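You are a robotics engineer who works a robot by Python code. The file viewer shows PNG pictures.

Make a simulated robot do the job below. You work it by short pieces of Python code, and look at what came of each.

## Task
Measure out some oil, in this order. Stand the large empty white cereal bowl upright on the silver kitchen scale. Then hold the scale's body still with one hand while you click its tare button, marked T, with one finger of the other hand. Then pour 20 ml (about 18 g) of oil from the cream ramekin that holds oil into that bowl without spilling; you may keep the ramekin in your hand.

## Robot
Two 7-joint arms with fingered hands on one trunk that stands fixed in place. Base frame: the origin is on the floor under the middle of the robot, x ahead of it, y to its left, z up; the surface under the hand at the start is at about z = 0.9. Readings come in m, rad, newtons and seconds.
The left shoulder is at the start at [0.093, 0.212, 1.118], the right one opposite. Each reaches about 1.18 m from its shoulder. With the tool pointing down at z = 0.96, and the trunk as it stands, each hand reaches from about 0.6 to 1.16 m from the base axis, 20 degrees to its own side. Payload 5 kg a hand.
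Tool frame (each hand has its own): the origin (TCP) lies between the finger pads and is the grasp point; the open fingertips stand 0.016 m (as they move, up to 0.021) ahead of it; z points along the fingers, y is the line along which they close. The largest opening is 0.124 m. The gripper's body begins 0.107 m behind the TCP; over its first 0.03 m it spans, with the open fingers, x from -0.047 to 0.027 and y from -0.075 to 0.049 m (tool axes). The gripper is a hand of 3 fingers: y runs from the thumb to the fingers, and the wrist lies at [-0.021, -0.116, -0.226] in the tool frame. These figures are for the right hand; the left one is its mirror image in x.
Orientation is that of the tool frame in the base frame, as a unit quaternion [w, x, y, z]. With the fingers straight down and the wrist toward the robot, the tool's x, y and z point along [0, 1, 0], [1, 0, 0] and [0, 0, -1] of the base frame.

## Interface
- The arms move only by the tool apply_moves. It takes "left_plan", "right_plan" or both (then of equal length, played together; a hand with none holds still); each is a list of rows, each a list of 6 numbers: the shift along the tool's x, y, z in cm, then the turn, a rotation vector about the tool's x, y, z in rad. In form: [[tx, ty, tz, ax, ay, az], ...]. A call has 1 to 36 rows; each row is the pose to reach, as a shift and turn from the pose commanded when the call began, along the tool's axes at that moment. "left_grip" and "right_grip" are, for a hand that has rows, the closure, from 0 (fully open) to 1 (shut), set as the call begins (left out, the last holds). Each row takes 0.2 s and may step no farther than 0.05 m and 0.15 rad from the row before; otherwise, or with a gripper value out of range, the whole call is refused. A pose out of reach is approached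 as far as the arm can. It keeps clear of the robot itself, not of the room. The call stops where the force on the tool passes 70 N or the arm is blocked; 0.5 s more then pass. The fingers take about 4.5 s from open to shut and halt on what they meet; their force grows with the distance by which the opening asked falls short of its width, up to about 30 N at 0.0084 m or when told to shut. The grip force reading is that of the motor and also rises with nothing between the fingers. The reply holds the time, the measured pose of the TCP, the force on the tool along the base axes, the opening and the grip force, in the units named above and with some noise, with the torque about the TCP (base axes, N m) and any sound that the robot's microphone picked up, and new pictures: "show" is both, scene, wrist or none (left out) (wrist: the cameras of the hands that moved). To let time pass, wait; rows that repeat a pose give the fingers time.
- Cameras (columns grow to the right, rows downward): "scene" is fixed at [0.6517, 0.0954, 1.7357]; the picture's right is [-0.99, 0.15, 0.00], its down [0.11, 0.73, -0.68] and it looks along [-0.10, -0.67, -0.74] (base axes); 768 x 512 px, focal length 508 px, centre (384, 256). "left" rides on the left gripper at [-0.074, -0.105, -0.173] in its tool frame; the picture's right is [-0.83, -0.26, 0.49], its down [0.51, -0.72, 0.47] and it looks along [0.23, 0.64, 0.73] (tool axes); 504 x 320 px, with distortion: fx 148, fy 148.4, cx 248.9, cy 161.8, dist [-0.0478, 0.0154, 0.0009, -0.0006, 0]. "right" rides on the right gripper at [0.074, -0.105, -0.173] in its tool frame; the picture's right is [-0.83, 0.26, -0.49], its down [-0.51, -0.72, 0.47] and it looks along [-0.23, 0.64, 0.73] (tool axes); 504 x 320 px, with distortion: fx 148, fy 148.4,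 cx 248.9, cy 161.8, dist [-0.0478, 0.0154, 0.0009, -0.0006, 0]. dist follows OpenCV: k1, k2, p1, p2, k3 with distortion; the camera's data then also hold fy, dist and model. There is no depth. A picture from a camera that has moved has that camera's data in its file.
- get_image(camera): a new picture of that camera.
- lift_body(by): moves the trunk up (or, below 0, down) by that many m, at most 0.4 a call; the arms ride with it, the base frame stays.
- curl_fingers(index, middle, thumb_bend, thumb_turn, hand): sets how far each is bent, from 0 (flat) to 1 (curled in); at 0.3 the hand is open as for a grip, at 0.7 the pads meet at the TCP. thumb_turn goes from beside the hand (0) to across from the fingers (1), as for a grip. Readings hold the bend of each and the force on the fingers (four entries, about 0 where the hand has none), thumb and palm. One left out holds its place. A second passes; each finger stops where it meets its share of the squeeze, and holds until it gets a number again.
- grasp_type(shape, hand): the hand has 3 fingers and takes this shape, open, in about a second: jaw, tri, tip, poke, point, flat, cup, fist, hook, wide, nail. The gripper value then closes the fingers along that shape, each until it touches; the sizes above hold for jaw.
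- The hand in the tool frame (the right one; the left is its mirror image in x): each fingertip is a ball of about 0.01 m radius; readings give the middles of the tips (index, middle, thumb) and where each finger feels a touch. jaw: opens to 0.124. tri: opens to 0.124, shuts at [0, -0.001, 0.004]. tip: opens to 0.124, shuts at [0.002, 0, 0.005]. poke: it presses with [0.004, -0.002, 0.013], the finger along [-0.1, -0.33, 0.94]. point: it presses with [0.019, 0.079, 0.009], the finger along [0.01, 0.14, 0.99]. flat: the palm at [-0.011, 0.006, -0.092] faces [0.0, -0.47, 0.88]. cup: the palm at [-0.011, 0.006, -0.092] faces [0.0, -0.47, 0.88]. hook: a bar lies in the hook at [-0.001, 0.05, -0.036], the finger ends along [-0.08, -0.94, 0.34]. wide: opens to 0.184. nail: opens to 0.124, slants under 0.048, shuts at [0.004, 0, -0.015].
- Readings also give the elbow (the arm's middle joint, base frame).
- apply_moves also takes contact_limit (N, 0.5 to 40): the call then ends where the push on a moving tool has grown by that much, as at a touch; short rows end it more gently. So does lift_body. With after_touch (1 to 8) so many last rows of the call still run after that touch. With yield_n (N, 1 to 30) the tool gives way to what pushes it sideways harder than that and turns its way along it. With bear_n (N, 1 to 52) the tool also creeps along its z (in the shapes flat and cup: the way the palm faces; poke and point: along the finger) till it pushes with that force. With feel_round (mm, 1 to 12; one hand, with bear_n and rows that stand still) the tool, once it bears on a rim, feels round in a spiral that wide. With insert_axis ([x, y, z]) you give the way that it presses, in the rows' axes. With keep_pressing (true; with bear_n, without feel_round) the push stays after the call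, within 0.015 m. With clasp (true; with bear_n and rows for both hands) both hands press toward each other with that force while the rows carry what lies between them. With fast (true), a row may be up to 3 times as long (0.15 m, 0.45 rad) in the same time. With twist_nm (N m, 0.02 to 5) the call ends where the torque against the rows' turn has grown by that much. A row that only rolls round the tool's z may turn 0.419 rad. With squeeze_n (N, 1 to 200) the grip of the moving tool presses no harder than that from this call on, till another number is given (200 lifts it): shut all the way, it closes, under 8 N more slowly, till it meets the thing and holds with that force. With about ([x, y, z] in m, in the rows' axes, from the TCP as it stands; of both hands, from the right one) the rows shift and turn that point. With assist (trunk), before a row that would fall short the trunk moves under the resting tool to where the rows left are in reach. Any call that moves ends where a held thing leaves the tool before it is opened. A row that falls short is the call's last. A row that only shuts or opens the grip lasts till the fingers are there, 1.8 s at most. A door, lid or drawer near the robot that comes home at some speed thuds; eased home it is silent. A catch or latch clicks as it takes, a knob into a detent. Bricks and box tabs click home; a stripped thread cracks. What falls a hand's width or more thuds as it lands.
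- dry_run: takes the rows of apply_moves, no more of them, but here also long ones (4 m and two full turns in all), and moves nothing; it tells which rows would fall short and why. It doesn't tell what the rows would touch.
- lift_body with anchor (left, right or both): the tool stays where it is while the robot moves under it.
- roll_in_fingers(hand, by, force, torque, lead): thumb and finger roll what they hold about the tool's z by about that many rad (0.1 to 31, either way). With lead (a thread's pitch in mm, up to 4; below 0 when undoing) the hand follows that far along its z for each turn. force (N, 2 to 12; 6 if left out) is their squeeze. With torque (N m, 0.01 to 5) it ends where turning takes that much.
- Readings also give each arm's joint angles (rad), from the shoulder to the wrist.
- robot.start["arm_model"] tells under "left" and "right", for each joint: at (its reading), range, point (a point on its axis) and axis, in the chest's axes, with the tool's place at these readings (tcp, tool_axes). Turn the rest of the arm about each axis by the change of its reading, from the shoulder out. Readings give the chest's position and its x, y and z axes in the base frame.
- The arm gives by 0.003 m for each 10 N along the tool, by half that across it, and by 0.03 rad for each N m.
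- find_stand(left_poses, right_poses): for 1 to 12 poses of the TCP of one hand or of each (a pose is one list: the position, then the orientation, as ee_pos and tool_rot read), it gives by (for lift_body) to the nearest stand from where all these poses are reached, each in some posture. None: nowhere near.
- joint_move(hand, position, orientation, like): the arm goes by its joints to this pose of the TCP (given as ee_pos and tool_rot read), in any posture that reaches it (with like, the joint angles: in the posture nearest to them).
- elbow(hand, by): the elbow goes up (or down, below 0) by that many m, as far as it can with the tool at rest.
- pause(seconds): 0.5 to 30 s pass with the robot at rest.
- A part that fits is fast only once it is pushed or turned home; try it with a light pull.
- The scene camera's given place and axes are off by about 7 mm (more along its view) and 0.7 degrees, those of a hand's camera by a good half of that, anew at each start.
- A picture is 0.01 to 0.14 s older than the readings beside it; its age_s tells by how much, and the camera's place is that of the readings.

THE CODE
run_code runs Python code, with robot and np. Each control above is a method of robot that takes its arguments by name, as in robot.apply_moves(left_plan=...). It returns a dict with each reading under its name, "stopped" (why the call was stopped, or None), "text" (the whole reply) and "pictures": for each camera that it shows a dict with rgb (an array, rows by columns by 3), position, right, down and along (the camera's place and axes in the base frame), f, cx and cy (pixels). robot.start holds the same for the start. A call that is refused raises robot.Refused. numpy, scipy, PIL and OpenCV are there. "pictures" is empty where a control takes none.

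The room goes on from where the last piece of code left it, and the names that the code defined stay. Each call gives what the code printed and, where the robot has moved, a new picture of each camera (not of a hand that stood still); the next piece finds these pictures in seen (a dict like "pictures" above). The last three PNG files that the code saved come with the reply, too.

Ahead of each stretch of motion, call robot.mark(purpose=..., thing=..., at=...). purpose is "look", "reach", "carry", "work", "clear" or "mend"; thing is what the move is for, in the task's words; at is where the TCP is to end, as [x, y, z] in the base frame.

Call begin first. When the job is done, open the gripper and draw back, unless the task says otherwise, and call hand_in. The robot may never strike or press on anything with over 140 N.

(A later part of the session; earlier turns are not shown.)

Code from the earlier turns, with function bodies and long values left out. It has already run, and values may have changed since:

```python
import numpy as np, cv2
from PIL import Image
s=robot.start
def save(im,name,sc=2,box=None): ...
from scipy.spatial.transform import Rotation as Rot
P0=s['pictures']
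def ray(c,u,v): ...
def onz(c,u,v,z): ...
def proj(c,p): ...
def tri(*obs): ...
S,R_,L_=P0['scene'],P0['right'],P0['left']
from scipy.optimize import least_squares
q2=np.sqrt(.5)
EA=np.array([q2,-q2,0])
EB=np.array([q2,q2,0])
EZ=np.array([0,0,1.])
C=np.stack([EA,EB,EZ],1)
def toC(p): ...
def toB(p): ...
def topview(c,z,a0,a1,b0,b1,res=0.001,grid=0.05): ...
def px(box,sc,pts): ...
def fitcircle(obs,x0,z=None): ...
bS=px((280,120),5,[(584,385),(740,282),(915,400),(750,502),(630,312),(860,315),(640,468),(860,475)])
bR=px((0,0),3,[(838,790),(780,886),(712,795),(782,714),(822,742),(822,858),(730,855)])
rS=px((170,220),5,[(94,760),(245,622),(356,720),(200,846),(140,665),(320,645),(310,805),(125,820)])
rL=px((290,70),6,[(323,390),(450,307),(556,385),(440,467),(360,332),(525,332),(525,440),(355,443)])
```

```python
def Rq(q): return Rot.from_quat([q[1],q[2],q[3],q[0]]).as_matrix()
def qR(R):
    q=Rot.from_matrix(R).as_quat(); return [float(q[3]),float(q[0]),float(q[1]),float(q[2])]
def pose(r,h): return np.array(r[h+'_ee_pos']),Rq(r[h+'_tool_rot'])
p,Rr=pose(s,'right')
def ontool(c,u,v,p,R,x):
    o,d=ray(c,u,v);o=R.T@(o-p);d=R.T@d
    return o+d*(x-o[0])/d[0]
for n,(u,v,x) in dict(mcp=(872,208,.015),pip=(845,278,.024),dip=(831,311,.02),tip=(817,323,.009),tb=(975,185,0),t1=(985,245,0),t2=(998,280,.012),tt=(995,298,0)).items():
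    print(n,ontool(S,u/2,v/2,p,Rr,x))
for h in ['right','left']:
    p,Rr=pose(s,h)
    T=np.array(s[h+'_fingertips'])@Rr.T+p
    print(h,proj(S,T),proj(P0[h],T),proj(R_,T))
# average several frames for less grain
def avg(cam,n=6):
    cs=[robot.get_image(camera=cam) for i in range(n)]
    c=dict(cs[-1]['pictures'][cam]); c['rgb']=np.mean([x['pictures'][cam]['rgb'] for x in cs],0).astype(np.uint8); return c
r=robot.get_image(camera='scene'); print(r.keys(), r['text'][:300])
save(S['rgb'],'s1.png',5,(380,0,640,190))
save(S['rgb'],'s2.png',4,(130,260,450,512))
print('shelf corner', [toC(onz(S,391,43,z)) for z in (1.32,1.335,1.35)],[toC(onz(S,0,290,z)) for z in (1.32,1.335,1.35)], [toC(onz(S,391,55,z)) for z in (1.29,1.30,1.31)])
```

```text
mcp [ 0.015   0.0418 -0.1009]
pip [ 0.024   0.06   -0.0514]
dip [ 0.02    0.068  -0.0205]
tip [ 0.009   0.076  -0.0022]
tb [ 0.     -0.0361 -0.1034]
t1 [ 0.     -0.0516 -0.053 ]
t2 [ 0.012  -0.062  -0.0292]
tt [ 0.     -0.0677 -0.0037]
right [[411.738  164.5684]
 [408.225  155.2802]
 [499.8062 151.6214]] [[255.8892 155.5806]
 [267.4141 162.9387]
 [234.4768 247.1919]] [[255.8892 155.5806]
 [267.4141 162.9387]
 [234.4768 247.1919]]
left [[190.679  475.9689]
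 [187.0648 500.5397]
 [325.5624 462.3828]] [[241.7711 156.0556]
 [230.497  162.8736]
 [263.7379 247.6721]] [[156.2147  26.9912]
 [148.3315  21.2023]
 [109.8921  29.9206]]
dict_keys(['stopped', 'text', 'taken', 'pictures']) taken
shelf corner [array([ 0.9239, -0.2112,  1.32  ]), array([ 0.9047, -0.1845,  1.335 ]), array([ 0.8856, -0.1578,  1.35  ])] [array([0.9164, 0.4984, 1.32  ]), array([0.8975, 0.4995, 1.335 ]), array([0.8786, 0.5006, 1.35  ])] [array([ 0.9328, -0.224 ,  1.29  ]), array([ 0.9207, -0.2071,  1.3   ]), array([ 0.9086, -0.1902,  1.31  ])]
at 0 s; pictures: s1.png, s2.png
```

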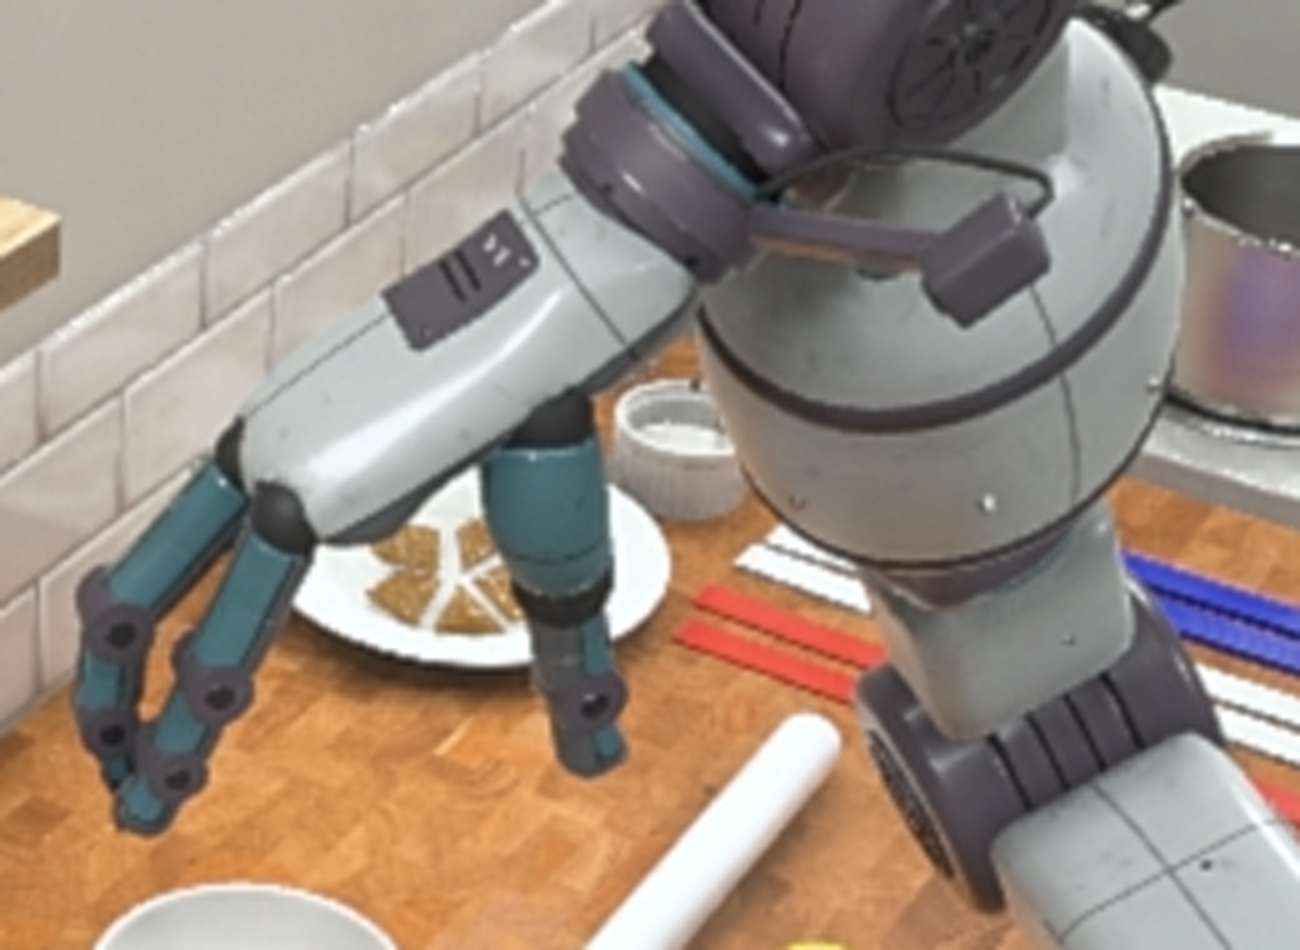

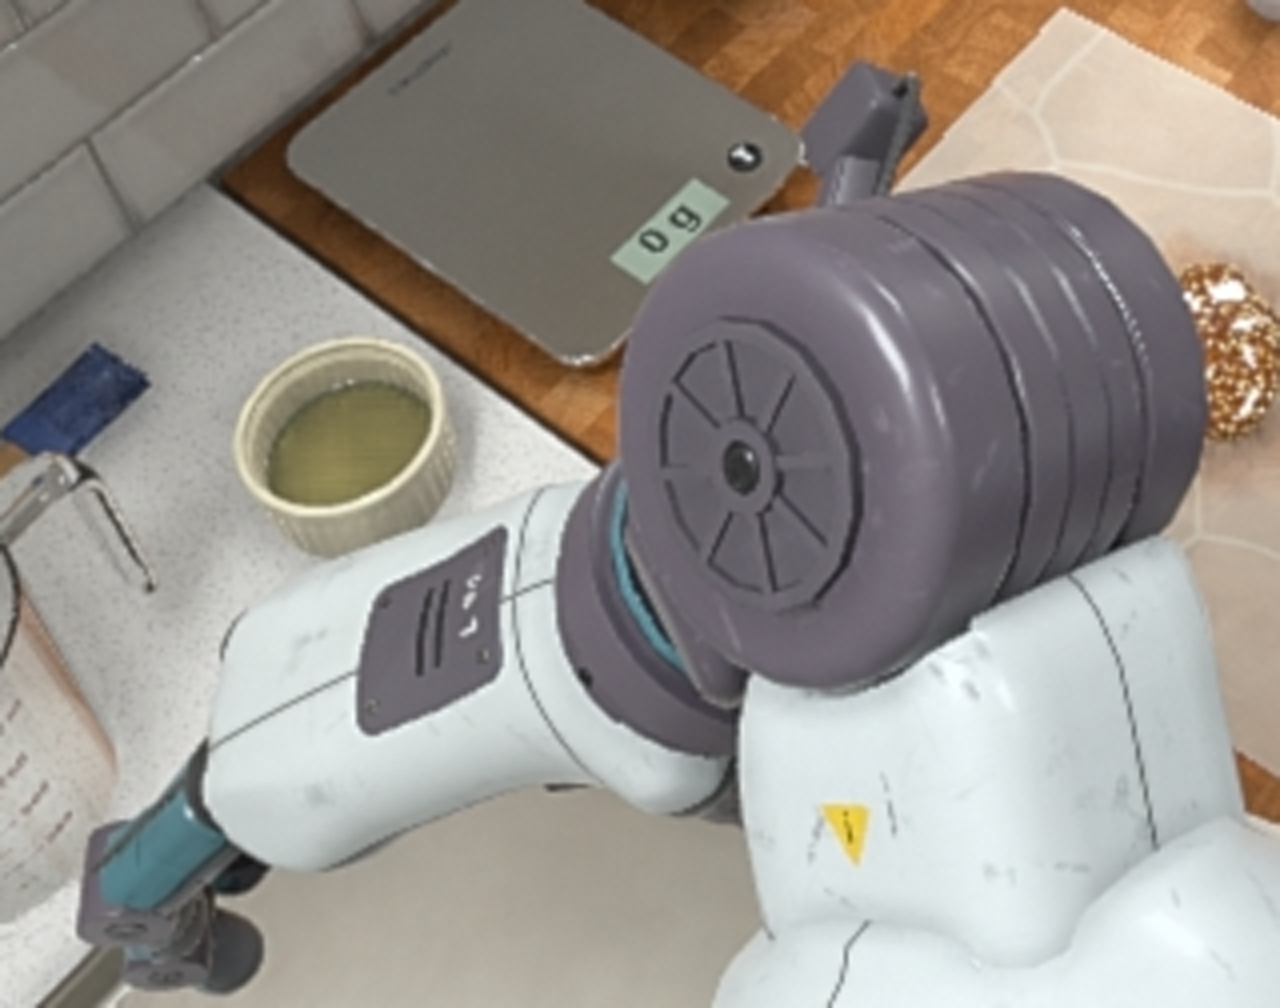

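```python
from scipy.spatial.transform import Slerp, RotationSpline
from scipy.interpolate import CubicSpline, PchipInterpolator
rad=np.radians
def Rv(ax,deg): ax=np.asarray(ax,float); return Rot.from_rotvec(ax/np.linalg.norm(ax)*rad(deg)).as_matrix()
R0=np.array([[0,1,0],[1,0,0],[0,0,-1.]]).T
def ori(head,tilt=0,lean=0):
    # head: direction of tool y in counter frame (0=+a, 90=+b); tilt: z swings toward +y; lean: z swings toward -x (positive)
    return Rv(EZ,head-45)@R0@Rv([1,0,0],-tilt)@Rv([0,1,0],-lean)
last=s
def cur(h): return pose(last,h)
def path(p0,R0_,wps,n=None,vmax=0.04,wmax=0.12):
    Ps=np.array([p0]+[w[0] for w in wps]);Rs=Rot.from_matrix(np.array([R0_]+[w[1] for w in wps]))
    d=np.maximum(np.linalg.norm(np.diff(Ps,axis=0),axis=1)/vmax,(Rs[:-1].inv()*Rs[1:]).magnitude()/wmax)+1e-6
    t=np.r_[0,np.cumsum(d)]
    fp=PchipInterpolator(t,toC(Ps)) ;fr=Slerp(t,Rs)
    if n is None: n=max(2,int(np.ceil(t[-1]*1.4)))
    u=np.arange(1,n+1)/n; k=.25
    e=np.where(u<k,u*u/(2*k),np.where(u>1-k,(1-k)-(1-u)**2/(2*k),u-k/2))/(1-k)
    tt=np.clip(e*t[-1],0,t[-1])
    return list(zip(toB(fp(tt)),fr(tt).as_matrix()))
def torows(p0,R0_,pl):
    return [[float(x) for x in np.r_[R0_.T@(p-p0)*100,Rot.from_matrix(R0_.T@R).as_rotvec()]] for p,R in pl]
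def rows(h,wps,**k):
    p0,Rc=cur(h); return torows(p0,Rc,path(p0,Rc,wps,**k))
def chk(rw):
    a=np.array([[0]*6]+rw);R=Rot.from_rotvec(a[:,3:])
    return len(rw),np.linalg.norm(np.diff(a[:,:3],axis=0),axis=1).max().round(2),(R[:-1].inv()*R[1:]).magnitude().max().round(3)
def rep(r,hs=('left','right')):
    global last
    last={**last,**r}
    print('t',r.get('t'),'stopped',r['stopped'])
    for h in hs:
        if h+'_ee_pos' in r:
            print(h,'C',toC(r[h+'_ee_pos']),'F',r[h+'_force'],'Tq',r[h+'_ft_torque'],'w',r[h+'_gripper_width'],'gf',r[h+'_grasp_force'],'ff',r[h+'_finger forces'],'\n  tips',r[h+'_fingertips'],'q',r[h+'_joint angles'],'elbowC',toC(r[h+'_elbow']))
    ex={k:v for k,v in r.items() if k not in s}
    if ex: print(ex)
def fk(h,q,r=None):
    r=r or last;m=s['arm_model'][h]
    Rm=np.eye(3);t=np.zeros(3);pts=[]
    for i in range(7):
        pt=np.array(m['point'][i]);pts.append(Rm@pt+t)
        Ri=Rot.from_rotvec(np.array(m['axis'][i])*(q[i]-m['at'][i])).as_matrix()
        t=t+Rm@(pt-Ri@pt);Rm=Rm@Ri
    Cx=np.array(r['chest axes']).T;cp=np.array(r['chest position'])
    return Cx@(Rm@np.array(m['tcp'])+t)+cp,Cx@Rm@np.array(m['tool_axes']).T,np.array(pts)@Cx.T+cp
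def ik(h,p,R,q0):
    m=s['arm_model'][h];lo,hi=np.array(m['range']).T
    q0=np.clip(q0,lo+1e-3,hi-1e-3)
    def f(q):
        pp,RR,_=fk(h,q); return np.r_[(pp-p)*10,Rot.from_matrix(RR@R.T).as_rotvec()*3,(q-q0)*0.03]
    o=least_squares(f,q0,bounds=(lo,hi)); return o.x,np.linalg.norm(o.fun[:3])/10
def sim(h,pl,q=None,every=4):
    q=np.array(last[h+'_joint angles']) if q is None else q
    for i,(p,R) in enumerate(pl):
        q,e=ik(h,p,R,q)
        if i%every==0 or i==len(pl)-1:
            pts=toC(fk(h,q)[2]);print(i,round(e,4),q.round(2),'elb',pts[3].round(2),'fore',pts[4].round(2),'wr',pts[5].round(2))
    return q
print(fk('right',s['right_joint angles'])[:2])
bowl=np.array([0.4137,-0.7538,0.975])
Rg=ori(45,30); print(Rg)
dh=toB([np.cos(rad(45)),np.sin(rad(45)),0])
pre=bowl-dh*0.095+EZ*0.06
pl=path(*cur('right'),[(pre,Rg)])
q=sim('right',pl)
rw=rows('right',[(pre,Rg)]);print(chk(rw))
print(robot.dry_run(right_plan=rw)['text'])
g=bowl-dh*0.068-EZ*0.02; pl2=path(pre,Rg,[(g,Rg),(g+EZ*.08,Rg),(toB([.937,.11,1.03]),Rg),(toB([.937,.11,.975]),Rg)])
q=sim('right',pl2,q)
```

```text
(array([ 0.4429, -0.5352,  1.2598]), array([[-0.0013,  1.    ,  0.0012],
       [ 1.    ,  0.0013, -0.001 ],
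       [-0.0009,  0.0012, -1.    ]]))
[[ 0.     0.866  0.5  ]
 [ 1.     0.     0.   ]
 [ 0.     0.5   -0.866]]
0 0.0 [ 0.54  1.5   1.09  2.01  1.69 -1.93  0.41] elb [ 0.57 -0.41  1.12] fore [ 0.6  -0.35  1.24] wr [ 0.63 -0.17  1.48]
4 0.0 [ 0.57  1.14  1.25  2.11  1.49 -1.98  0.14] elb [ 0.54 -0.4   0.95] fore [ 0.58 -0.38  1.09] wr [ 0.62 -0.29  1.37]
8 0.0 [ 0.58  0.82  1.47  2.05  1.4  -1.93 -0.29] elb [ 0.48 -0.35  0.82] fore [ 0.54 -0.39  0.94] wr [ 0.62 -0.42  1.23]
11 0.0 [ 0.59  0.73  1.54  1.98  1.39 -1.89 -0.45] elb [ 0.46 -0.33  0.79] fore [ 0.53 -0.39  0.9 ] wr [ 0.62 -0.47  1.17]
(12, np.float64(3.75), np.float64(0.058))
every row is in reach
right fingertips at the last pose, as now bent (base frame): [[0.382, -0.745, 1.068], [0.383, -0.77, 1.067], [0.257, -0.754, 0.998]]
0 0.0 [ 0.59  0.72  1.54  1.98  1.39 -1.89 -0.46] elb [ 0.45 -0.33  0.78] fore [ 0.52 -0.39  0.89] wr [ 0.62 -0.47  1.17]
4 0.0 [ 0.59  0.59  1.48  1.98  1.33 -1.81 -0.58] elb [ 0.42 -0.3   0.74] fore [ 0.51 -0.36  0.84] wr [ 0.64 -0.45  1.09]
8 0.0 [ 0.62  0.73  1.42  2.    1.34 -1.82 -0.42] elb [ 0.47 -0.32  0.78] fore [ 0.54 -0.37  0.9 ] wr [ 0.65 -0.43  1.17]
12 0.0 [ 0.74  0.73  0.98  2.06  1.13 -1.58 -0.24] elb [ 0.5  -0.28  0.79] fore [ 0.59 -0.28  0.9 ] wr [ 0.72 -0.25  1.17]
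16 0.0 [ 0.98  0.75  0.51  1.94  0.89 -1.39 -0.08] elb [ 0.56 -0.22  0.82] fore [ 0.66 -0.18  0.92] wr [ 0.79 -0.08  1.17]
20 0.0 [ 0.95  0.7   0.47  1.92  0.85 -1.32 -0.11] elb [ 0.55 -0.21  0.8 ] fore [ 0.65 -0.16  0.89] wr [ 0.8  -0.06  1.13]
22 0.0 [ 0.93  0.69  0.48  1.92  0.84 -1.3  -0.12] elb [ 0.54 -0.21  0.79] fore [ 0.65 -0.16  0.88] wr [ 0.8  -0.06  1.11]
at 0 s; pictures: scene
```

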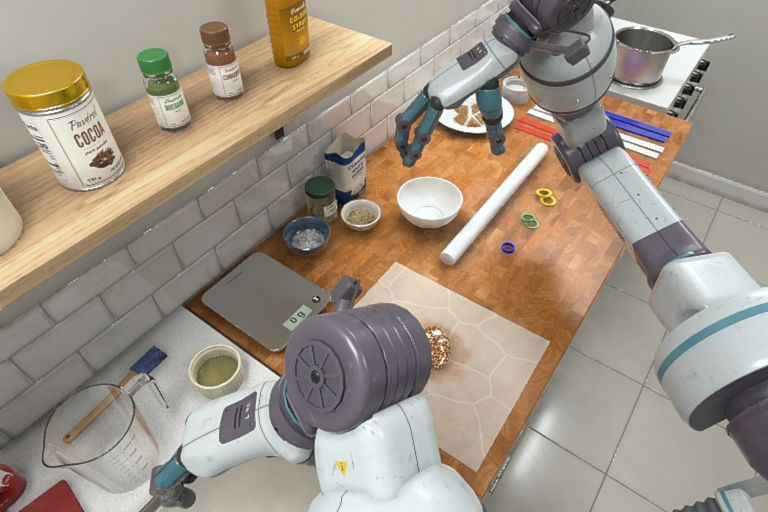

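```python
def ikz(h,p,R,q0,ez,r=None):
    m=s['arm_model'][h];lo,hi=np.array(m['range']).T
    q0=np.clip(q0,lo+1e-3,hi-1e-3)
    def f(q):
        pp,RR,pts=fk(h,q,r); return np.r_[(pp-p)*30,Rot.from_matrix(RR@R.T).as_rotvec()*10,(q-q0)*0.005,(pts[3,2]-ez)*1]
    o=least_squares(f,q0,bounds=(lo,hi),max_nfev=60); return o.x,np.linalg.norm(o.fun[:3])/30
def scan(h,p,R,zs=(0.9,1.0,1.1,1.2),r=None):
    q=np.array(last[h+'_joint angles'])
    for ez in zs:
        qq,e=ikz(h,p,R,q,ez,r);pts=toC(fk(h,qq,r)[2]);print('  ',ez,round(e,4),qq.round(2),'elb',pts[3].round(2),'fore',pts[4].round(2),'wr',pts[5].round(2))
for hd,tl in [(45,30),(45,15),(20,30),(70,30)]:
    dh=toB([np.cos(rad(hd)),np.sin(rad(hd)),0])
    print(hd,tl,'grasp');scan('right',bowl-dh*0.068-EZ*0.02,ori(hd,tl))
    print('place');scan('right',toB([.985,.158,.975])-dh*0.068,ori(hd,tl))
```

```text
45 30 grasp
   0.9 0.0 [-0.31  0.67  1.47  1.98  1.81 -1.03 -0.58] elb [ 0.25 -0.51  0.9 ] fore [ 0.38 -0.51  0.95] wr [ 0.64 -0.45  1.09]
   1.0 0.0 [-0.63  0.69  1.49  1.98  2.03 -0.78 -0.69] elb [ 0.22 -0.55  1.  ] fore [ 0.36 -0.54  1.03] wr [ 0.64 -0.45  1.09]
   1.1 0.0 [-0.92  0.7   1.51  1.98  2.34 -0.59 -0.91] elb [ 0.21 -0.56  1.1 ] fore [ 0.36 -0.55  1.1 ] wr [ 0.64 -0.45  1.09]
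   1.2 0.0 [-1.15  0.71  1.53  1.98  2.71 -0.48 -1.21] elb [ 0.22 -0.56  1.18] fore [ 0.36 -0.55  1.15] wr [ 0.64 -0.45  1.09]
place
   0.9 0.0 [ 0.67  1.07  0.36  1.92  0.99 -0.95  0.18] elb [ 0.55 -0.35  0.9 ] fore [ 0.65 -0.27  0.96] wr [ 0.8  -0.06  1.11]
   1.0 0.0 [ 0.42  1.3   0.39  1.92  1.03 -0.72  0.37] elb [ 0.55 -0.41  1.  ] fore [ 0.65 -0.3   1.03] wr [ 0.8  -0.06  1.11]
   1.1 0.0 [-0.48  1.49  1.1   1.92  1.   -0.51  0.59] elb [ 0.55 -0.42  1.1 ] fore [ 0.65 -0.32  1.1 ] wr [ 0.8  -0.06  1.11]
   1.2 0.0 [-1.15  1.5   1.73  1.92  0.98 -0.46  0.66] elb [ 0.55 -0.42  1.12] fore [ 0.66 -0.32  1.12] wr [ 0.8  -0.06  1.11]
45 15 grasp
   0.9 0.0 [-0.21  0.78  1.49  1.97  1.6  -1.35 -0.4 ] elb [ 0.31 -0.5   0.9 ] fore [ 0.44 -0.5   0.97] wr [ 0.67 -0.42  1.14]
   1.0 0.0 [-0.58  0.79  1.55  1.97  1.78 -1.07 -0.43] elb [ 0.27 -0.55  1.  ] fore [ 0.41 -0.53  1.04] wr [ 0.67 -0.42  1.14]
   1.1 0.0 [-0.91  0.79  1.62  1.97  1.97 -0.84 -0.52] elb [ 0.25 -0.56  1.1 ] fore [ 0.4  -0.54  1.11] wr [ 0.67 -0.42  1.14]
   1.2 0.0 [-1.15  0.78  1.66  1.97  2.18 -0.68 -0.66] elb [ 0.25 -0.56  1.18] fore [ 0.4  -0.54  1.17] wr [ 0.67 -0.42  1.14]
place
   0.9 0.0 [ 0.97  1.01  0.21  1.82  1.   -1.34  0.11] elb [ 0.59 -0.29  0.9 ] fore [ 0.69 -0.21  0.98] wr [ 0.83 -0.03  1.16]
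   1.0 0.0 [ 0.88  1.29  0.05  1.82  1.16 -1.08  0.26] elb [ 0.59 -0.36  1.  ] fore [ 0.69 -0.26  1.05] wr [ 0.83 -0.03  1.16]
   1.1 0.0 [ 1.08  1.52 -0.33  1.82  1.27 -0.85  0.36] elb [ 0.59 -0.39  1.1 ] fore [ 0.69 -0.28  1.12] wr [ 0.83 -0.03  1.16]
   1.2 0.0 [ 0.52  1.75  0.03  1.82  1.38 -0.61  0.45] elb [ 0.58 -0.39  1.2 ] fore [ 0.68 -0.28  1.19] wr [ 0.83 -0.03  1.16]
20 30 grasp
   0.9 0.0 [-0.37  0.58  1.43  2.29  1.15 -0.88  0.16] elb [ 0.2  -0.51  0.9 ] fore [ 0.33 -0.48  0.96] wr [ 0.57 -0.36  1.09]
   1.0 0.0 [-0.66  0.61  1.46  2.29  1.13 -0.65  0.31] elb [ 0.18 -0.55  1.  ] fore [ 0.32 -0.51  1.03] wr [ 0.57 -0.36  1.09]
   1.1 0.0 [-0.93  0.63  1.5   2.29  1.04 -0.44  0.52] elb [ 0.18 -0.56  1.1 ] fore [ 0.32 -0.52  1.1 ] wr [ 0.57 -0.36  1.09]
   1.2 0.0 [-1.15  0.64  1.54  2.29  0.79 -0.29  0.86] elb [ 0.19 -0.56  1.18] fore [ 0.32 -0.52  1.15] wr [ 0.57 -0.36  1.09]
place
   0.9 0.0 [ 0.85  1.06  0.08  2.08  0.4  -1.27  0.79] elb [ 0.58 -0.32  0.9 ] fore [ 0.65 -0.2   0.96] wr [0.73 0.04 1.11]
   1.0 0.0 [ 0.85  1.3  -0.09  2.08  0.44 -1.16  1.05] elb [ 0.59 -0.36  1.  ] fore [ 0.66 -0.24  1.03] wr [0.73 0.04 1.11]
   1.1 0.0 [ 1.46  1.51 -0.84  2.08  0.46 -1.06  1.29] elb [ 0.59 -0.38  1.1 ] fore [ 0.66 -0.25  1.1 ] wr [0.73 0.04 1.11]
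   1.2 0.0001 [ 2.97  1.5  -2.41  2.08  0.46 -1.02  1.39] elb [ 0.59 -0.38  1.14] fore [ 0.66 -0.25  1.13] wr [0.73 0.04 1.11]
70 30 grasp
   0.9 0.0 [-0.13  0.85  1.42  1.63  2.06 -1.46 -0.97] elb [ 0.35 -0.49  0.9 ] fore [ 0.49 -0.52  0.95] wr [ 0.75 -0.51  1.09]
   1.0 0.0 [-0.54  0.89  1.46  1.63  2.35 -1.23 -1.14] elb [ 0.32 -0.54  1.  ] fore [ 0.46 -0.55  1.02] wr [ 0.75 -0.51  1.09]
   1.1 0.0 [-0.91  0.91  1.51  1.63  2.65 -1.08 -1.36] elb [ 0.31 -0.56  1.1 ] fore [ 0.45 -0.57  1.1 ] wr [ 0.75 -0.51  1.09]
   1.2 0.0 [-1.13  0.91  1.55  1.63  2.86 -1.03 -1.52] elb [ 0.31 -0.55  1.16] fore [ 0.46 -0.56  1.14] wr [ 0.75 -0.51  1.09]
place
   0.9 0.0 [ 0.86  1.04  0.32  1.6   1.6  -1.11 -0.57] elb [ 0.58 -0.31  0.9 ] fore [ 0.7  -0.26  0.96] wr [ 0.91 -0.11  1.11]
   1.0 0.0 [ 0.68  1.3   0.2   1.6   1.9  -0.82 -0.63] elb [ 0.57 -0.38  1.  ] fore [ 0.7  -0.31  1.03] wr [ 0.91 -0.11  1.11]
   1.1 0.0 [ 0.23  1.53  0.4   1.6   2.27 -0.6  -0.82] elb [ 0.57 -0.4   1.1 ] fore [ 0.7  -0.33  1.1 ] wr [ 0.91 -0.11  1.11]
   1.2 0.0 [-1.15  1.55  1.74  1.6   2.36 -0.57 -0.88] elb [ 0.57 -0.4   1.12] fore [ 0.7  -0.33  1.12] wr [ 0.91 -0.11  1.11]
at 0 s; pictures: none, as the robot has not moved
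```

```python
dh=toB([q2,q2,0])
pl=path(*cur('right'),[(pre,Rg)])
for ez in (1.2,1.28,1.36):
    q,e=ikz('right',*cur('right'),np.array(last['right_joint angles']),ez);print('start',ez,q,e)
    q=sim('right',pl,q,6);q=sim('right',pl2,q,6)
print(robot.find_stand(right_poses=[list(g)+qR(Rg),list(toB([.937,.11,.975]))+qR(Rg)],left_poses=[list(toB([.872,.227,.915]))+qR(ori(45,0,30)),list(toB([.892,.338,.93]))+qR(ori(60,0,50))])['text'])
```

```text
start 1.2 [-1.0145  1.4891  2.5656  2.0053  1.7499 -1.8219  0.4023] 8.795979582497532e-06
0 0.0 [-1.01  1.46  2.55  2.01  1.76 -1.79  0.39] elb [ 0.53 -0.45  1.15] fore [ 0.58 -0.37  1.26] wr [ 0.63 -0.17  1.48]
6 0.0 [-0.72  0.89  1.93  2.1   1.85 -1.17 -0.12] elb [ 0.3  -0.55  1.06] fore [ 0.42 -0.51  1.14] wr [ 0.62 -0.36  1.3 ]
11 0.0 [-0.48  0.7   1.66  1.98  1.94 -1.05 -0.53] elb [ 0.24 -0.54  0.96] fore [ 0.37 -0.54  1.02] wr [ 0.62 -0.47  1.17]
0 0.0 [-0.48  0.7   1.65  1.98  1.93 -1.04 -0.54] elb [ 0.24 -0.54  0.96] fore [ 0.37 -0.54  1.02] wr [ 0.62 -0.47  1.17]
6 0.0 [-0.48  0.74  1.63  1.98  1.9  -1.01 -0.5 ] elb [ 0.26 -0.54  0.97] fore [ 0.39 -0.53  1.03] wr [ 0.64 -0.45  1.17]
12 0.0 [-0.55  1.07  1.46  2.06  1.53 -0.72 -0.01] elb [ 0.4  -0.52  1.03] fore [ 0.52 -0.45  1.08] wr [ 0.72 -0.25  1.17]
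18 0.0 [-0.58  1.5   1.31  1.91  1.12 -0.6   0.51] elb [ 0.56 -0.42  1.11] fore [ 0.66 -0.32  1.13] wr [ 0.8  -0.06  1.17]
22 0.0 [-0.63  1.49  1.24  1.92  1.   -0.5   0.61] elb [ 0.55 -0.42  1.11] fore [ 0.66 -0.32  1.11] wr [ 0.8  -0.06  1.11]
start 1.28 [-1.0145  1.489   2.5656  2.0053  1.75   -1.8218  0.4023] 2.27053800813756e-05
0 0.0 [-1.01  1.46  2.55  2.01  1.76 -1.79  0.39] elb [ 0.53 -0.45  1.15] fore [ 0.58 -0.37  1.26] wr [ 0.63 -0.17  1.48]
6 0.0 [-0.72  0.89  1.93  2.1   1.85 -1.17 -0.12] elb [ 0.3  -0.55  1.06] fore [ 0.42 -0.51  1.14] wr [ 0.62 -0.36  1.3 ]
11 0.0 [-0.48  0.7   1.66  1.98  1.94 -1.05 -0.53] elb [ 0.24 -0.54  0.96] fore [ 0.37 -0.54  1.02] wr [ 0.62 -0.47  1.17]
0 0.0 [-0.48  0.7   1.65  1.98  1.93 -1.04 -0.54] elb [ 0.24 -0.54  0.96] fore [ 0.37 -0.54  1.02] wr [ 0.62 -0.47  1.17]
6 0.0 [-0.48  0.74  1.63  1.98  1.9  -1.01 -0.5 ] elb [ 0.26 -0.54  0.97] fore [ 0.39 -0.53  1.03] wr [ 0.64 -0.45  1.17]
12 0.0 [-0.55  1.07  1.46  2.06  1.53 -0.72 -0.01] elb [ 0.4  -0.52  1.03] fore [ 0.52 -0.45  1.08] wr [ 0.72 -0.25  1.17]
18 0.0 [-0.58  1.5   1.31  1.91  1.12 -0.6   0.51] elb [ 0.56 -0.42  1.11] fore [ 0.66 -0.32  1.13] wr [ 0.8  -0.06  1.17]
22 0.0 [-0.63  1.49  1.24  1.92  1.   -0.5   0.61] elb [ 0.55 -0.42  1.11] fore [ 0.66 -0.32  1.11] wr [ 0.8  -0.06  1.11]
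start 1.36 [-1.0146  1.4889  2.5656  2.0053  1.75   -1.8217  0.4023] 3.6660952229506764e-05
0 0.0 [-1.01  1.46  2.55  2.01  1.76 -1.79  0.39] elb [ 0.53 -0.45  1.15] fore [ 0.58 -0.37  1.26] wr [ 0.63 -0.17  1.48]
6 0.0 [-0.72  0.89  1.93  2.1   1.85 -1.17 -0.12] elb [ 0.3  -0.55  1.06] fore [ 0.42 -0.51  1.14] wr [ 0.62 -0.36  1.3 ]
11 0.0 [-0.48  0.7   1.66  1.98  1.94 -1.05 -0.53] elb [ 0.24 -0.54  0.96] fore [ 0.37 -0.54  1.02] wr [ 0.62 -0.47  1.17]
0 0.0 [-0.48  0.7   1.65  1.98  1.93 -1.04 -0.54] elb [ 0.24 -0.54  0.96] fore [ 0.37 -0.54  1.02] wr [ 0.62 -0.47  1.17]
6 0.0 [-0.48  0.74  1.63  1.98  1.9  -1.01 -0.5 ] elb [ 0.26 -0.54  0.97] fore [ 0.39 -0.53  1.03] wr [ 0.64 -0.45  1.17]
12 0.0 [-0.55  1.07  1.46  2.06  1.53 -0.72 -0.01] elb [ 0.4  -0.52  1.03] fore [ 0.52 -0.45  1.08] wr [ 0.72 -0.25  1.17]
18 0.0 [-0.58  1.5   1.31  1.91  1.12 -0.6   0.51] elb [ 0.56 -0.42  1.11] fore [ 0.66 -0.32  1.13] wr [ 0.8  -0.06  1.17]
22 0.0 [-0.63  1.49  1.24  1.92  1.   -0.5   0.61] elb [ 0.55 -0.42  1.11] fore [ 0.66 -0.32  1.11] wr [ 0.8  -0.06  1.11]
by: -0.2
at 0 s; pictures: scene
```

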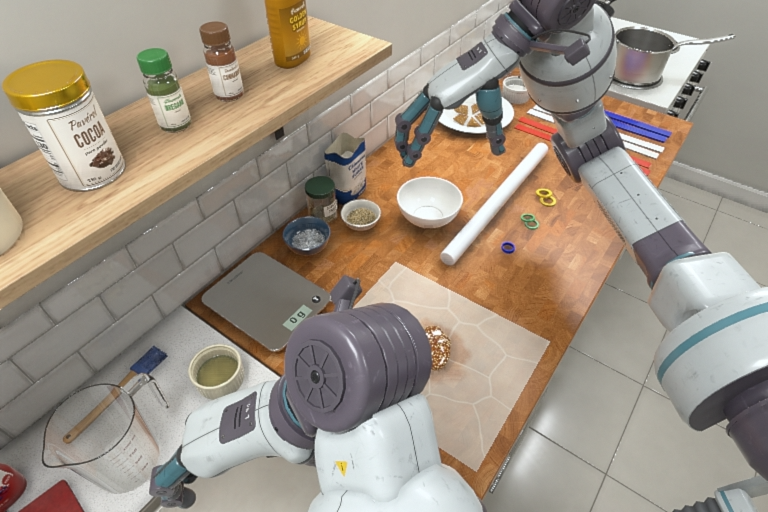

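```python
def dry(h,pls):
    t=robot.dry_run(**{h+'_plan':torows(*cur(h),pls)})['text']; return t.split('\n'+h+' fingertips')[0]
print(dry('right',[(pre,Rg),(g,Rg),(g+EZ*.08,Rg),(toB([.937,.11,1.03]),Rg),(toB([.937,.11,.975]),Rg)]))
for nm,p,R in [('hold',[.872,.227,.915],ori(45,0,30)),('hold0',[.872,.227,.915],ori(45,0,0)),('hold45',[.872,.227,.915],ori(45,0,45)),('ram',[.892,.338,.93],ori(60,0,50)),('ram2',[.892,.338,.93],ori(45,0,40))]:
    print(nm,dry('left',[(toB(p)+EZ*.1,R),(toB(p),R)]), robot.find_stand(left_poses=[list(toB(p))+qR(R)])['text'])
    scan('left',toB(p),R,zs=(1.0,1.1,1.2))
```

```text
every row is in reach
hold every row is in reach by: -0.1
   1.0 0.0 [ 1.89 -0.18 -1.25  1.28  0.62 -1.24  1.57] elb [0.32 0.45 1.  ] fore [0.45 0.4  1.02] wr [0.7  0.24 1.1 ]
   1.1 0.0 [ 2.14 -0.15 -1.56  1.28  0.87 -1.07  1.77] elb [0.32 0.47 1.1 ] fore [0.46 0.42 1.1 ] wr [0.7  0.24 1.1 ]
   1.2 0.0 [ 2.38 -0.18 -1.87  1.28  1.1  -0.85  1.95] elb [0.32 0.45 1.2 ] fore [0.46 0.4  1.17] wr [0.7  0.24 1.1 ]
hold0 left hand would fall short: row 1, 2 (row 1: joint 2 at its end (1 is at the shoulder); short by 0.01 m and 0.0 rad; no clear posture reaches the last pose from here; it does with the tool turned by [0.0, -0.262, 0.0] rad about the base axes; with assist the robot looks for a place from which the rows are in reach) by: None
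   1.0 0.0042 [ 2.19 -0.4  -1.53  0.93  0.93 -1.44  1.36] elb [0.37 0.36 1.12] fore [0.51 0.32 1.13] wr [0.77 0.16 1.14]
   1.1 0.0041 [ 2.21 -0.4  -1.56  0.93  0.97 -1.43  1.37] elb [0.37 0.36 1.13] fore [0.51 0.32 1.13] wr [0.77 0.16 1.14]
   1.2 0.0041 [ 2.23 -0.4  -1.59  0.93  1.   -1.41  1.38] elb [0.37 0.36 1.14] fore [0.51 0.32 1.14] wr [0.77 0.16 1.14]
hold45 every row is in reach by: -0.1
   1.0 0.0 [ 1.91 -0.07 -1.37  1.38  0.62 -0.97  1.83] elb [0.29 0.49 1.  ] fore [0.42 0.44 1.01] wr [0.67 0.27 1.06]
   1.1 0.0 [ 2.14 -0.05 -1.66  1.38  0.76 -0.81  2.08] elb [0.3  0.51 1.1 ] fore [0.43 0.45 1.09] wr [0.67 0.27 1.06]
   1.2 0.0 [ 2.38 -0.11 -1.95  1.38  0.84 -0.63  2.35] elb [0.31 0.48 1.2 ] fore [0.44 0.43 1.16] wr [0.67 0.27 1.06]
ram every row is in reach by: -0.2
   1.0 0.0 [ 1.91 -0.01 -1.34  1.33  0.48 -1.01  2.04] elb [0.27 0.51 1.  ] fore [0.41 0.47 1.01] wr [0.67 0.33 1.06]
   1.1 0.0 [ 2.14  0.   -1.66  1.33  0.63 -0.87  2.3 ] elb [0.28 0.53 1.1 ] fore [0.42 0.49 1.09] wr [0.67 0.33 1.06]
   1.2 0.0 [ 2.38 -0.06 -1.98  1.33  0.74 -0.71  2.59] elb [0.29 0.5  1.2 ] fore [0.43 0.47 1.16] wr [0.67 0.33 1.06]
ram2 every row is in reach by: -0.1
   1.0 0.0 [ 1.9  -0.05 -1.21  1.22  0.74 -0.99  1.49] elb [0.28 0.5  1.  ] fore [0.43 0.48 1.02] wr [0.7  0.37 1.09]
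   1.1 0.0 [ 2.14 -0.01 -1.58  1.22  0.96 -0.79  1.71] elb [0.28 0.52 1.1 ] fore [0.42 0.5  1.1 ] wr [0.7  0.37 1.09]
   1.2 0.0 [ 2.38 -0.05 -1.95  1.22  1.16 -0.57  1.92] elb [0.29 0.5  1.2 ] fore [0.43 0.48 1.17] wr [0.7  0.37 1.09]
at 0 s; pictures: scene
```

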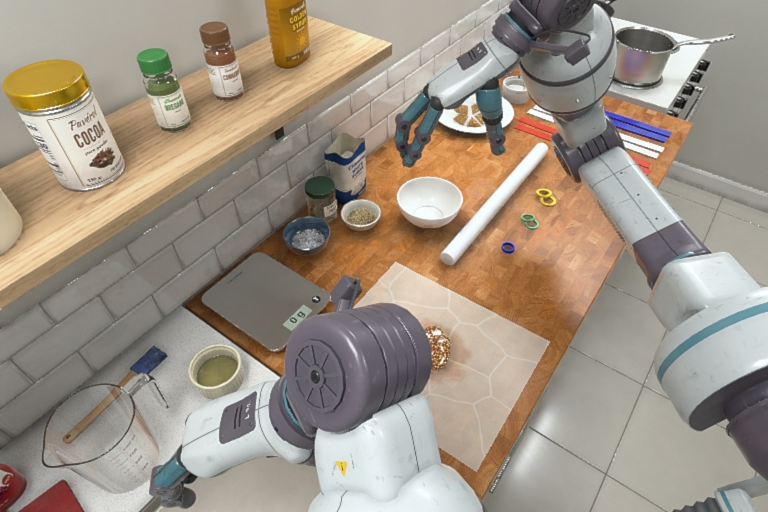

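```python
q0=np.array(last['right_joint angles'])
pre=bowl-dh*0.10+EZ*0.075
for ez in (1.0,1.05,1.1):
    q1,e=ikz('right',pre,Rg,q0,ez);print(q1,e)
    for u in np.linspace(0,1,6):
        p,R,pts=fk('right',q0+(q1-q0)*u);print('  ',toC(p).round(3),toC(pts[3]).round(2),toC(pts[5]).round(2))
    sim('right',pl2,q1,5)
```

```text
[-0.6029  0.7     1.7083  1.9756  2.0214 -0.985  -0.5599] 1.5431734740473408e-07
   [ 0.692 -0.065  1.26 ] [ 0.57 -0.41  1.12] [ 0.62 -0.16  1.49]
   [ 0.719 -0.057  1.19 ] [ 0.55 -0.43  1.05] [ 0.68 -0.2   1.4 ]
   [ 0.739 -0.078  1.129] [ 0.49 -0.45  0.99] [ 0.71 -0.25  1.31]
   [ 0.755 -0.129  1.079] [ 0.42 -0.49  0.96] [ 0.71 -0.32  1.24]
   [ 0.761 -0.209  1.05 ] [ 0.32 -0.53  0.96] [ 0.68 -0.4   1.19]
   [ 0.755 -0.311  1.05 ] [ 0.22 -0.55  1.  ] [ 0.62 -0.48  1.19]
0 0.0 [-0.59  0.69  1.66  1.98  2.01 -0.96 -0.58] elb [ 0.22 -0.55  0.99] fore [ 0.36 -0.55  1.04] wr [ 0.62 -0.47  1.17]
5 0.0 [-0.56  0.7   1.55  1.98  1.96 -0.88 -0.6 ] elb [ 0.23 -0.54  0.98] fore [ 0.37 -0.54  1.02] wr [ 0.64 -0.45  1.12]
10 0.0 [-0.66  0.89  1.59  2.05  1.81 -0.75 -0.31] elb [ 0.31 -0.55  1.03] fore [ 0.44 -0.51  1.08] wr [ 0.68 -0.35  1.17]
15 0.0 [-0.72  1.38  1.48  1.98  1.23 -0.6   0.39] elb [ 0.51 -0.46  1.1 ] fore [ 0.62 -0.36  1.12] wr [ 0.78 -0.11  1.17]
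20 0.0 [-0.77  1.5   1.41  1.92  1.04 -0.52  0.59] elb [ 0.56 -0.42  1.11] fore [ 0.66 -0.32  1.12] wr [ 0.8  -0.06  1.13]
22 0.0 [-0.78  1.5   1.39  1.92  0.99 -0.49  0.62] elb [ 0.55 -0.42  1.11] fore [ 0.66 -0.32  1.11] wr [ 0.8  -0.06  1.11]
[-0.7569  0.683   1.7179  1.9756  2.144  -0.8727 -0.6386] 1.5285504510197173e-07
   [ 0.692 -0.065  1.26 ] [ 0.57 -0.41  1.12] [ 0.62 -0.16  1.49]
   [ 0.717 -0.051  1.182] [ 0.54 -0.43  1.05] [ 0.69 -0.19  1.39]
   [ 0.735 -0.07   1.115] [ 0.49 -0.46  0.99] [ 0.72 -0.25  1.3 ]
   [ 0.749 -0.122  1.064] [ 0.4  -0.5   0.97] [ 0.72 -0.32  1.22]
   [ 0.757 -0.205  1.039] [ 0.3  -0.54  0.99] [ 0.68 -0.4   1.18]
   [ 0.755 -0.311  1.05 ] [ 0.21 -0.56  1.05] [ 0.62 -0.48  1.19]
0 0.0 [-0.74  0.68  1.67  1.98  2.13 -0.84 -0.66] elb [ 0.21 -0.56  1.04] fore [ 0.35 -0.55  1.08] wr [ 0.62 -0.47  1.17]
5 0.0 [-0.71  0.71  1.56  1.98  2.09 -0.77 -0.68] elb [ 0.22 -0.56  1.03] fore [ 0.36 -0.55  1.06] wr [ 0.64 -0.45  1.12]
10 0.0 [-0.87  0.88  1.66  2.05  1.94 -0.61 -0.38] elb [ 0.3  -0.56  1.09] fore [ 0.43 -0.51  1.12] wr [ 0.68 -0.35  1.17]
15 0.0 [-1.    1.38  1.71  1.98  1.23 -0.54  0.43] elb [ 0.51 -0.46  1.12] fore [ 0.62 -0.36  1.14] wr [ 0.78 -0.11  1.17]
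20 0.0 [-1.03  1.5   1.66  1.92  1.03 -0.5   0.61] elb [ 0.55 -0.42  1.12] fore [ 0.66 -0.32  1.12] wr [ 0.8  -0.06  1.13]
22 0.0 [-1.05  1.5   1.63  1.92  0.98 -0.47  0.65] elb [ 0.55 -0.42  1.12] fore [ 0.66 -0.32  1.12] wr [ 0.8  -0.06  1.11]
[-0.9019  0.6659  1.7236  1.9756  2.2844 -0.7742 -0.7391] 1.581392863939302e-07
   [ 0.692 -0.065  1.26 ] [ 0.57 -0.41  1.12] [ 0.62 -0.16  1.49]
   [ 0.714 -0.046  1.173] [ 0.54 -0.43  1.05] [ 0.7  -0.19  1.38]
   [ 0.729 -0.062  1.101] [ 0.48 -0.47  0.99] [ 0.73 -0.24  1.28]
   [ 0.741 -0.115  1.051] [ 0.39 -0.51  0.98] [ 0.72 -0.32  1.2 ]
   [ 0.751 -0.202  1.03 ] [ 0.29 -0.55  1.02] [ 0.68 -0.4   1.17]
   [ 0.755 -0.311  1.05 ] [ 0.19 -0.56  1.1 ] [ 0.62 -0.48  1.19]
0 0.0 [-0.89  0.67  1.68  1.98  2.27 -0.75 -0.76] elb [ 0.2  -0.56  1.09] fore [ 0.34 -0.56  1.12] wr [ 0.62 -0.47  1.17]
5 0.0 [-0.86  0.71  1.57  1.98  2.23 -0.67 -0.78] elb [ 0.21 -0.56  1.08] fore [ 0.36 -0.55  1.09] wr [ 0.64 -0.45  1.12]
10 0.0 [-1.08  0.86  1.73  2.05  2.13 -0.48 -0.5 ] elb [ 0.29 -0.56  1.16] fore [ 0.43 -0.51  1.16] wr [ 0.68 -0.35  1.17]
15 0.0 [-1.14  1.37  1.83  1.98  1.23 -0.52  0.44] elb [ 0.51 -0.46  1.14] fore [ 0.62 -0.36  1.15] wr [ 0.78 -0.11  1.17]
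20 0.0 [-1.15  1.5   1.77  1.92  1.03 -0.49  0.62] elb [ 0.55 -0.42  1.12] fore [ 0.66 -0.32  1.13] wr [ 0.8  -0.06  1.13]
22 0.0 [-1.15  1.5   1.73  1.92  0.98 -0.46  0.66] elb [ 0.55 -0.42  1.12] fore [ 0.66 -0.32  1.12] wr [ 0.8  -0.06  1.11]
at 0 s; pictures: none, as the robot has not moved
```

```python
for w in ([.74,-.30,1.20],[.745,-.29,1.16],[.73,-.22,1.2]):
    print(w);q=sim('right',path(*cur('right'),[(toB(w),Rg)]),None,4)
    q=sim('right',path(toB(w),Rg,[(pre,Rg)]),q,20)
```

```text
[0.74, -0.3, 1.2]
0 0.0 [ 0.55  1.5   1.09  2.01  1.68 -1.93  0.4 ] elb [ 0.57 -0.41  1.11] fore [ 0.6  -0.35  1.24] wr [ 0.62 -0.17  1.48]
4 0.0 [ 0.63  1.19  1.33  2.02  1.52 -2.01  0.08] elb [ 0.55 -0.4   0.97] fore [ 0.59 -0.4   1.11] wr [ 0.61 -0.34  1.41]
8 0.0 [ 0.69  1.05  1.52  1.92  1.46 -2.   -0.19] elb [ 0.53 -0.38  0.91] fore [ 0.57 -0.42  1.04] wr [ 0.6  -0.47  1.34]
0 0.0 [ 0.69  1.02  1.52  1.93  1.46 -2.   -0.21] elb [ 0.53 -0.37  0.9 ] fore [ 0.57 -0.42  1.03] wr [ 0.61 -0.47  1.33]
5 0.0 [ 0.65  0.76  1.55  1.98  1.38 -1.96 -0.44] elb [ 0.48 -0.33  0.8 ] fore [ 0.54 -0.39  0.91] wr [ 0.62 -0.48  1.19]
[0.745, -0.29, 1.16]
0 0.0 [ 0.54  1.5   1.09  2.01  1.68 -1.93  0.4 ] elb [ 0.57 -0.41  1.11] fore [ 0.6  -0.35  1.24] wr [ 0.62 -0.17  1.48]
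4 0.0 [ 0.62  1.14  1.32  2.05  1.5  -1.99  0.07] elb [ 0.54 -0.39  0.95] fore [ 0.58 -0.39  1.09] wr [ 0.61 -0.33  1.38]
8 0.0 [ 0.67  0.96  1.51  1.97  1.44 -1.97 -0.23] elb [ 0.52 -0.36  0.87] fore [ 0.57 -0.41  1.  ] wr [ 0.61 -0.46  1.3 ]
0 0.0 [ 0.66  0.93  1.52  1.97  1.43 -1.97 -0.26] elb [ 0.51 -0.36  0.86] fore [ 0.56 -0.41  0.99] wr [ 0.61 -0.46  1.28]
3 0.0 [ 0.64  0.76  1.55  1.98  1.38 -1.95 -0.44] elb [ 0.47 -0.33  0.8 ] fore [ 0.54 -0.39  0.91] wr [ 0.62 -0.48  1.19]
[0.73, -0.22, 1.2]
0 0.0 [ 0.55  1.49  1.1   2.02  1.68 -1.93  0.4 ] elb [ 0.57 -0.41  1.11] fore [ 0.6  -0.35  1.24] wr [ 0.62 -0.17  1.48]
4 0.0 [ 0.65  1.11  1.34  2.08  1.49 -1.92  0.07] elb [ 0.54 -0.39  0.94] fore [ 0.58 -0.39  1.08] wr [ 0.6  -0.34  1.37]
6 0.0 [ 0.68  1.02  1.41  2.07  1.47 -1.9  -0.04] elb [ 0.53 -0.37  0.9 ] fore [ 0.57 -0.39  1.04] wr [ 0.59 -0.39  1.34]
0 0.0 [ 0.67  1.01  1.42  2.07  1.47 -1.91 -0.06] elb [ 0.53 -0.37  0.89] fore [ 0.57 -0.39  1.03] wr [ 0.6  -0.39  1.33]
6 0.0 [ 0.61  0.76  1.55  1.98  1.39 -1.93 -0.43] elb [ 0.47 -0.33  0.8 ] fore [ 0.53 -0.4   0.91] wr [ 0.62 -0.48  1.19]
at 0 s; pictures: none, as the robot has not moved
```

```python
robot.mark(purpose='reach',thing='large empty white cereal bowl',at=[float(x) for x in g])
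w=toB([.715,-.145,1.215]);Rw=ori(45,10)
sim('right',path(*cur('right'),[(w,Rw)]),None,10)
rw=rows('right',[(w,Rw)],n=5);print(chk(rw))
r=robot.apply_moves(right_plan=rw,right_grip=0.6,show='both');rep(r)
V=[('scene',S),('right',R_),('left',L_)]
R1=r['pictures']['right'];r1=r
print(r['text'])
```

```text
0 0.0 [ 0.55  1.48  1.1   2.02  1.67 -1.93  0.39] elb [ 0.57 -0.41  1.1 ] fore [ 0.6  -0.35  1.23] wr [ 0.62 -0.18  1.47]
3 0.0 [ 0.59  1.26  1.22  2.06  1.55 -1.98  0.21] elb [ 0.55 -0.41  1.  ] fore [ 0.59 -0.38  1.14] wr [ 0.62 -0.27  1.42]
(5, np.float64(2.54), np.float64(0.047))
t 1.5 stopped None
left C [0.6196 0.4501 1.1806] F [0.4, 0.4, -0.3] Tq [-0.01, -0.02, 0.01] w 0.1238 gf 0.0 ff [0.0, 0.0, 0.0, 0.0, 0.1, 0.0] 
  tips [[-0.0089, 0.0713, 0.0046], [0.0158, 0.0726, 0.0052], [-0.0004, -0.0729, 0.0016]] q [2.187, 0.143, -0.939, 1.602, 0.885, -2.011, 1.093] elbowC [0.226  0.5791 1.1436]
right C [ 0.7142 -0.1461  1.2155] F [-1.1, 0.1, -0.1] Tq [0.0, 0.02, 0.0] w 0.0559 gf 1.3 ff [0.1, 0.1, 0.1, 0.0, 0.0, 0.0] 
  tips [[0.0088, 0.0361, 0.0051], [-0.0143, 0.0386, 0.0048], [-0.0003, -0.0378, 0.004]] q [0.525, 1.262, 1.271, 2.058, 1.559, -1.962, 0.204] elbowC [ 0.5461 -0.4153  1.0051]
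{"right joints allow a turn about the tool's z of": [0.873, -1.222]}
t: 1.5
left_ee_pos: [0.7564, -0.1199, 1.1806]
left_tool_rot: [0.0, 0.707, 0.708, -0.001]
left_force: [0.4, 0.4, -0.3]
left_ft_torque: [-0.01, -0.02, 0.01]
left_gripper_width: 0.1238
left_grasp_force: 0.0
left_shape: jaw
left_bend: [0.3, 0.3, 0.3, 0.97]
left_finger forces: [0.0, 0.0, 0.0, 0.0, 0.1, 0.0]
left_fingertips: [[-0.0089, 0.0713, 0.0046], [0.0158, 0.0726, 0.0052], [-0.0004, -0.0729, 0.0016]]
left_joint angles: [2.187, 0.143, -0.939, 1.602, 0.885, -2.011, 1.093]
left_elbow: [0.5693, 0.2497, 1.1436]
right_ee_pos: [0.4017, -0.6083, 1.2155]
right_tool_rot: [0.064, 0.704, 0.705, 0.061]
right_force: [-1.1, 0.1, -0.1]
right_ft_torque: [0.0, 0.02, 0.0]
right_gripper_width: 0.0559
right_grasp_force: 1.3
right_shape: jaw
right_bend: [0.53, 0.52, 0.51, 1.0]
right_finger forces: [0.1, 0.1, 0.1, 0.0, 0.0, 0.0]
right_fingertips: [[0.0088, 0.0361, 0.0051], [-0.0143, 0.0386, 0.0048], [-0.0003, -0.0378, 0.004]]
right_joint angles: [0.525, 1.262, 1.271, 2.058, 1.559, -1.962, 0.204]
right_elbow: [0.0925, -0.6798, 1.0051]
right joints allow a turn about the tool's z of: [0.873, -1.222]
trunk travel left (down, up): [-0.308, 0.256]
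chest position: [0.0763, 0.0006, 1.1292]
chest axes: [[0.8226, -0.0002, -0.5686], [0.0001, 1.0, -0.0002], [0.5686, 0.0001, 0.8226]]
at 2 s; pictures: scene, right
```

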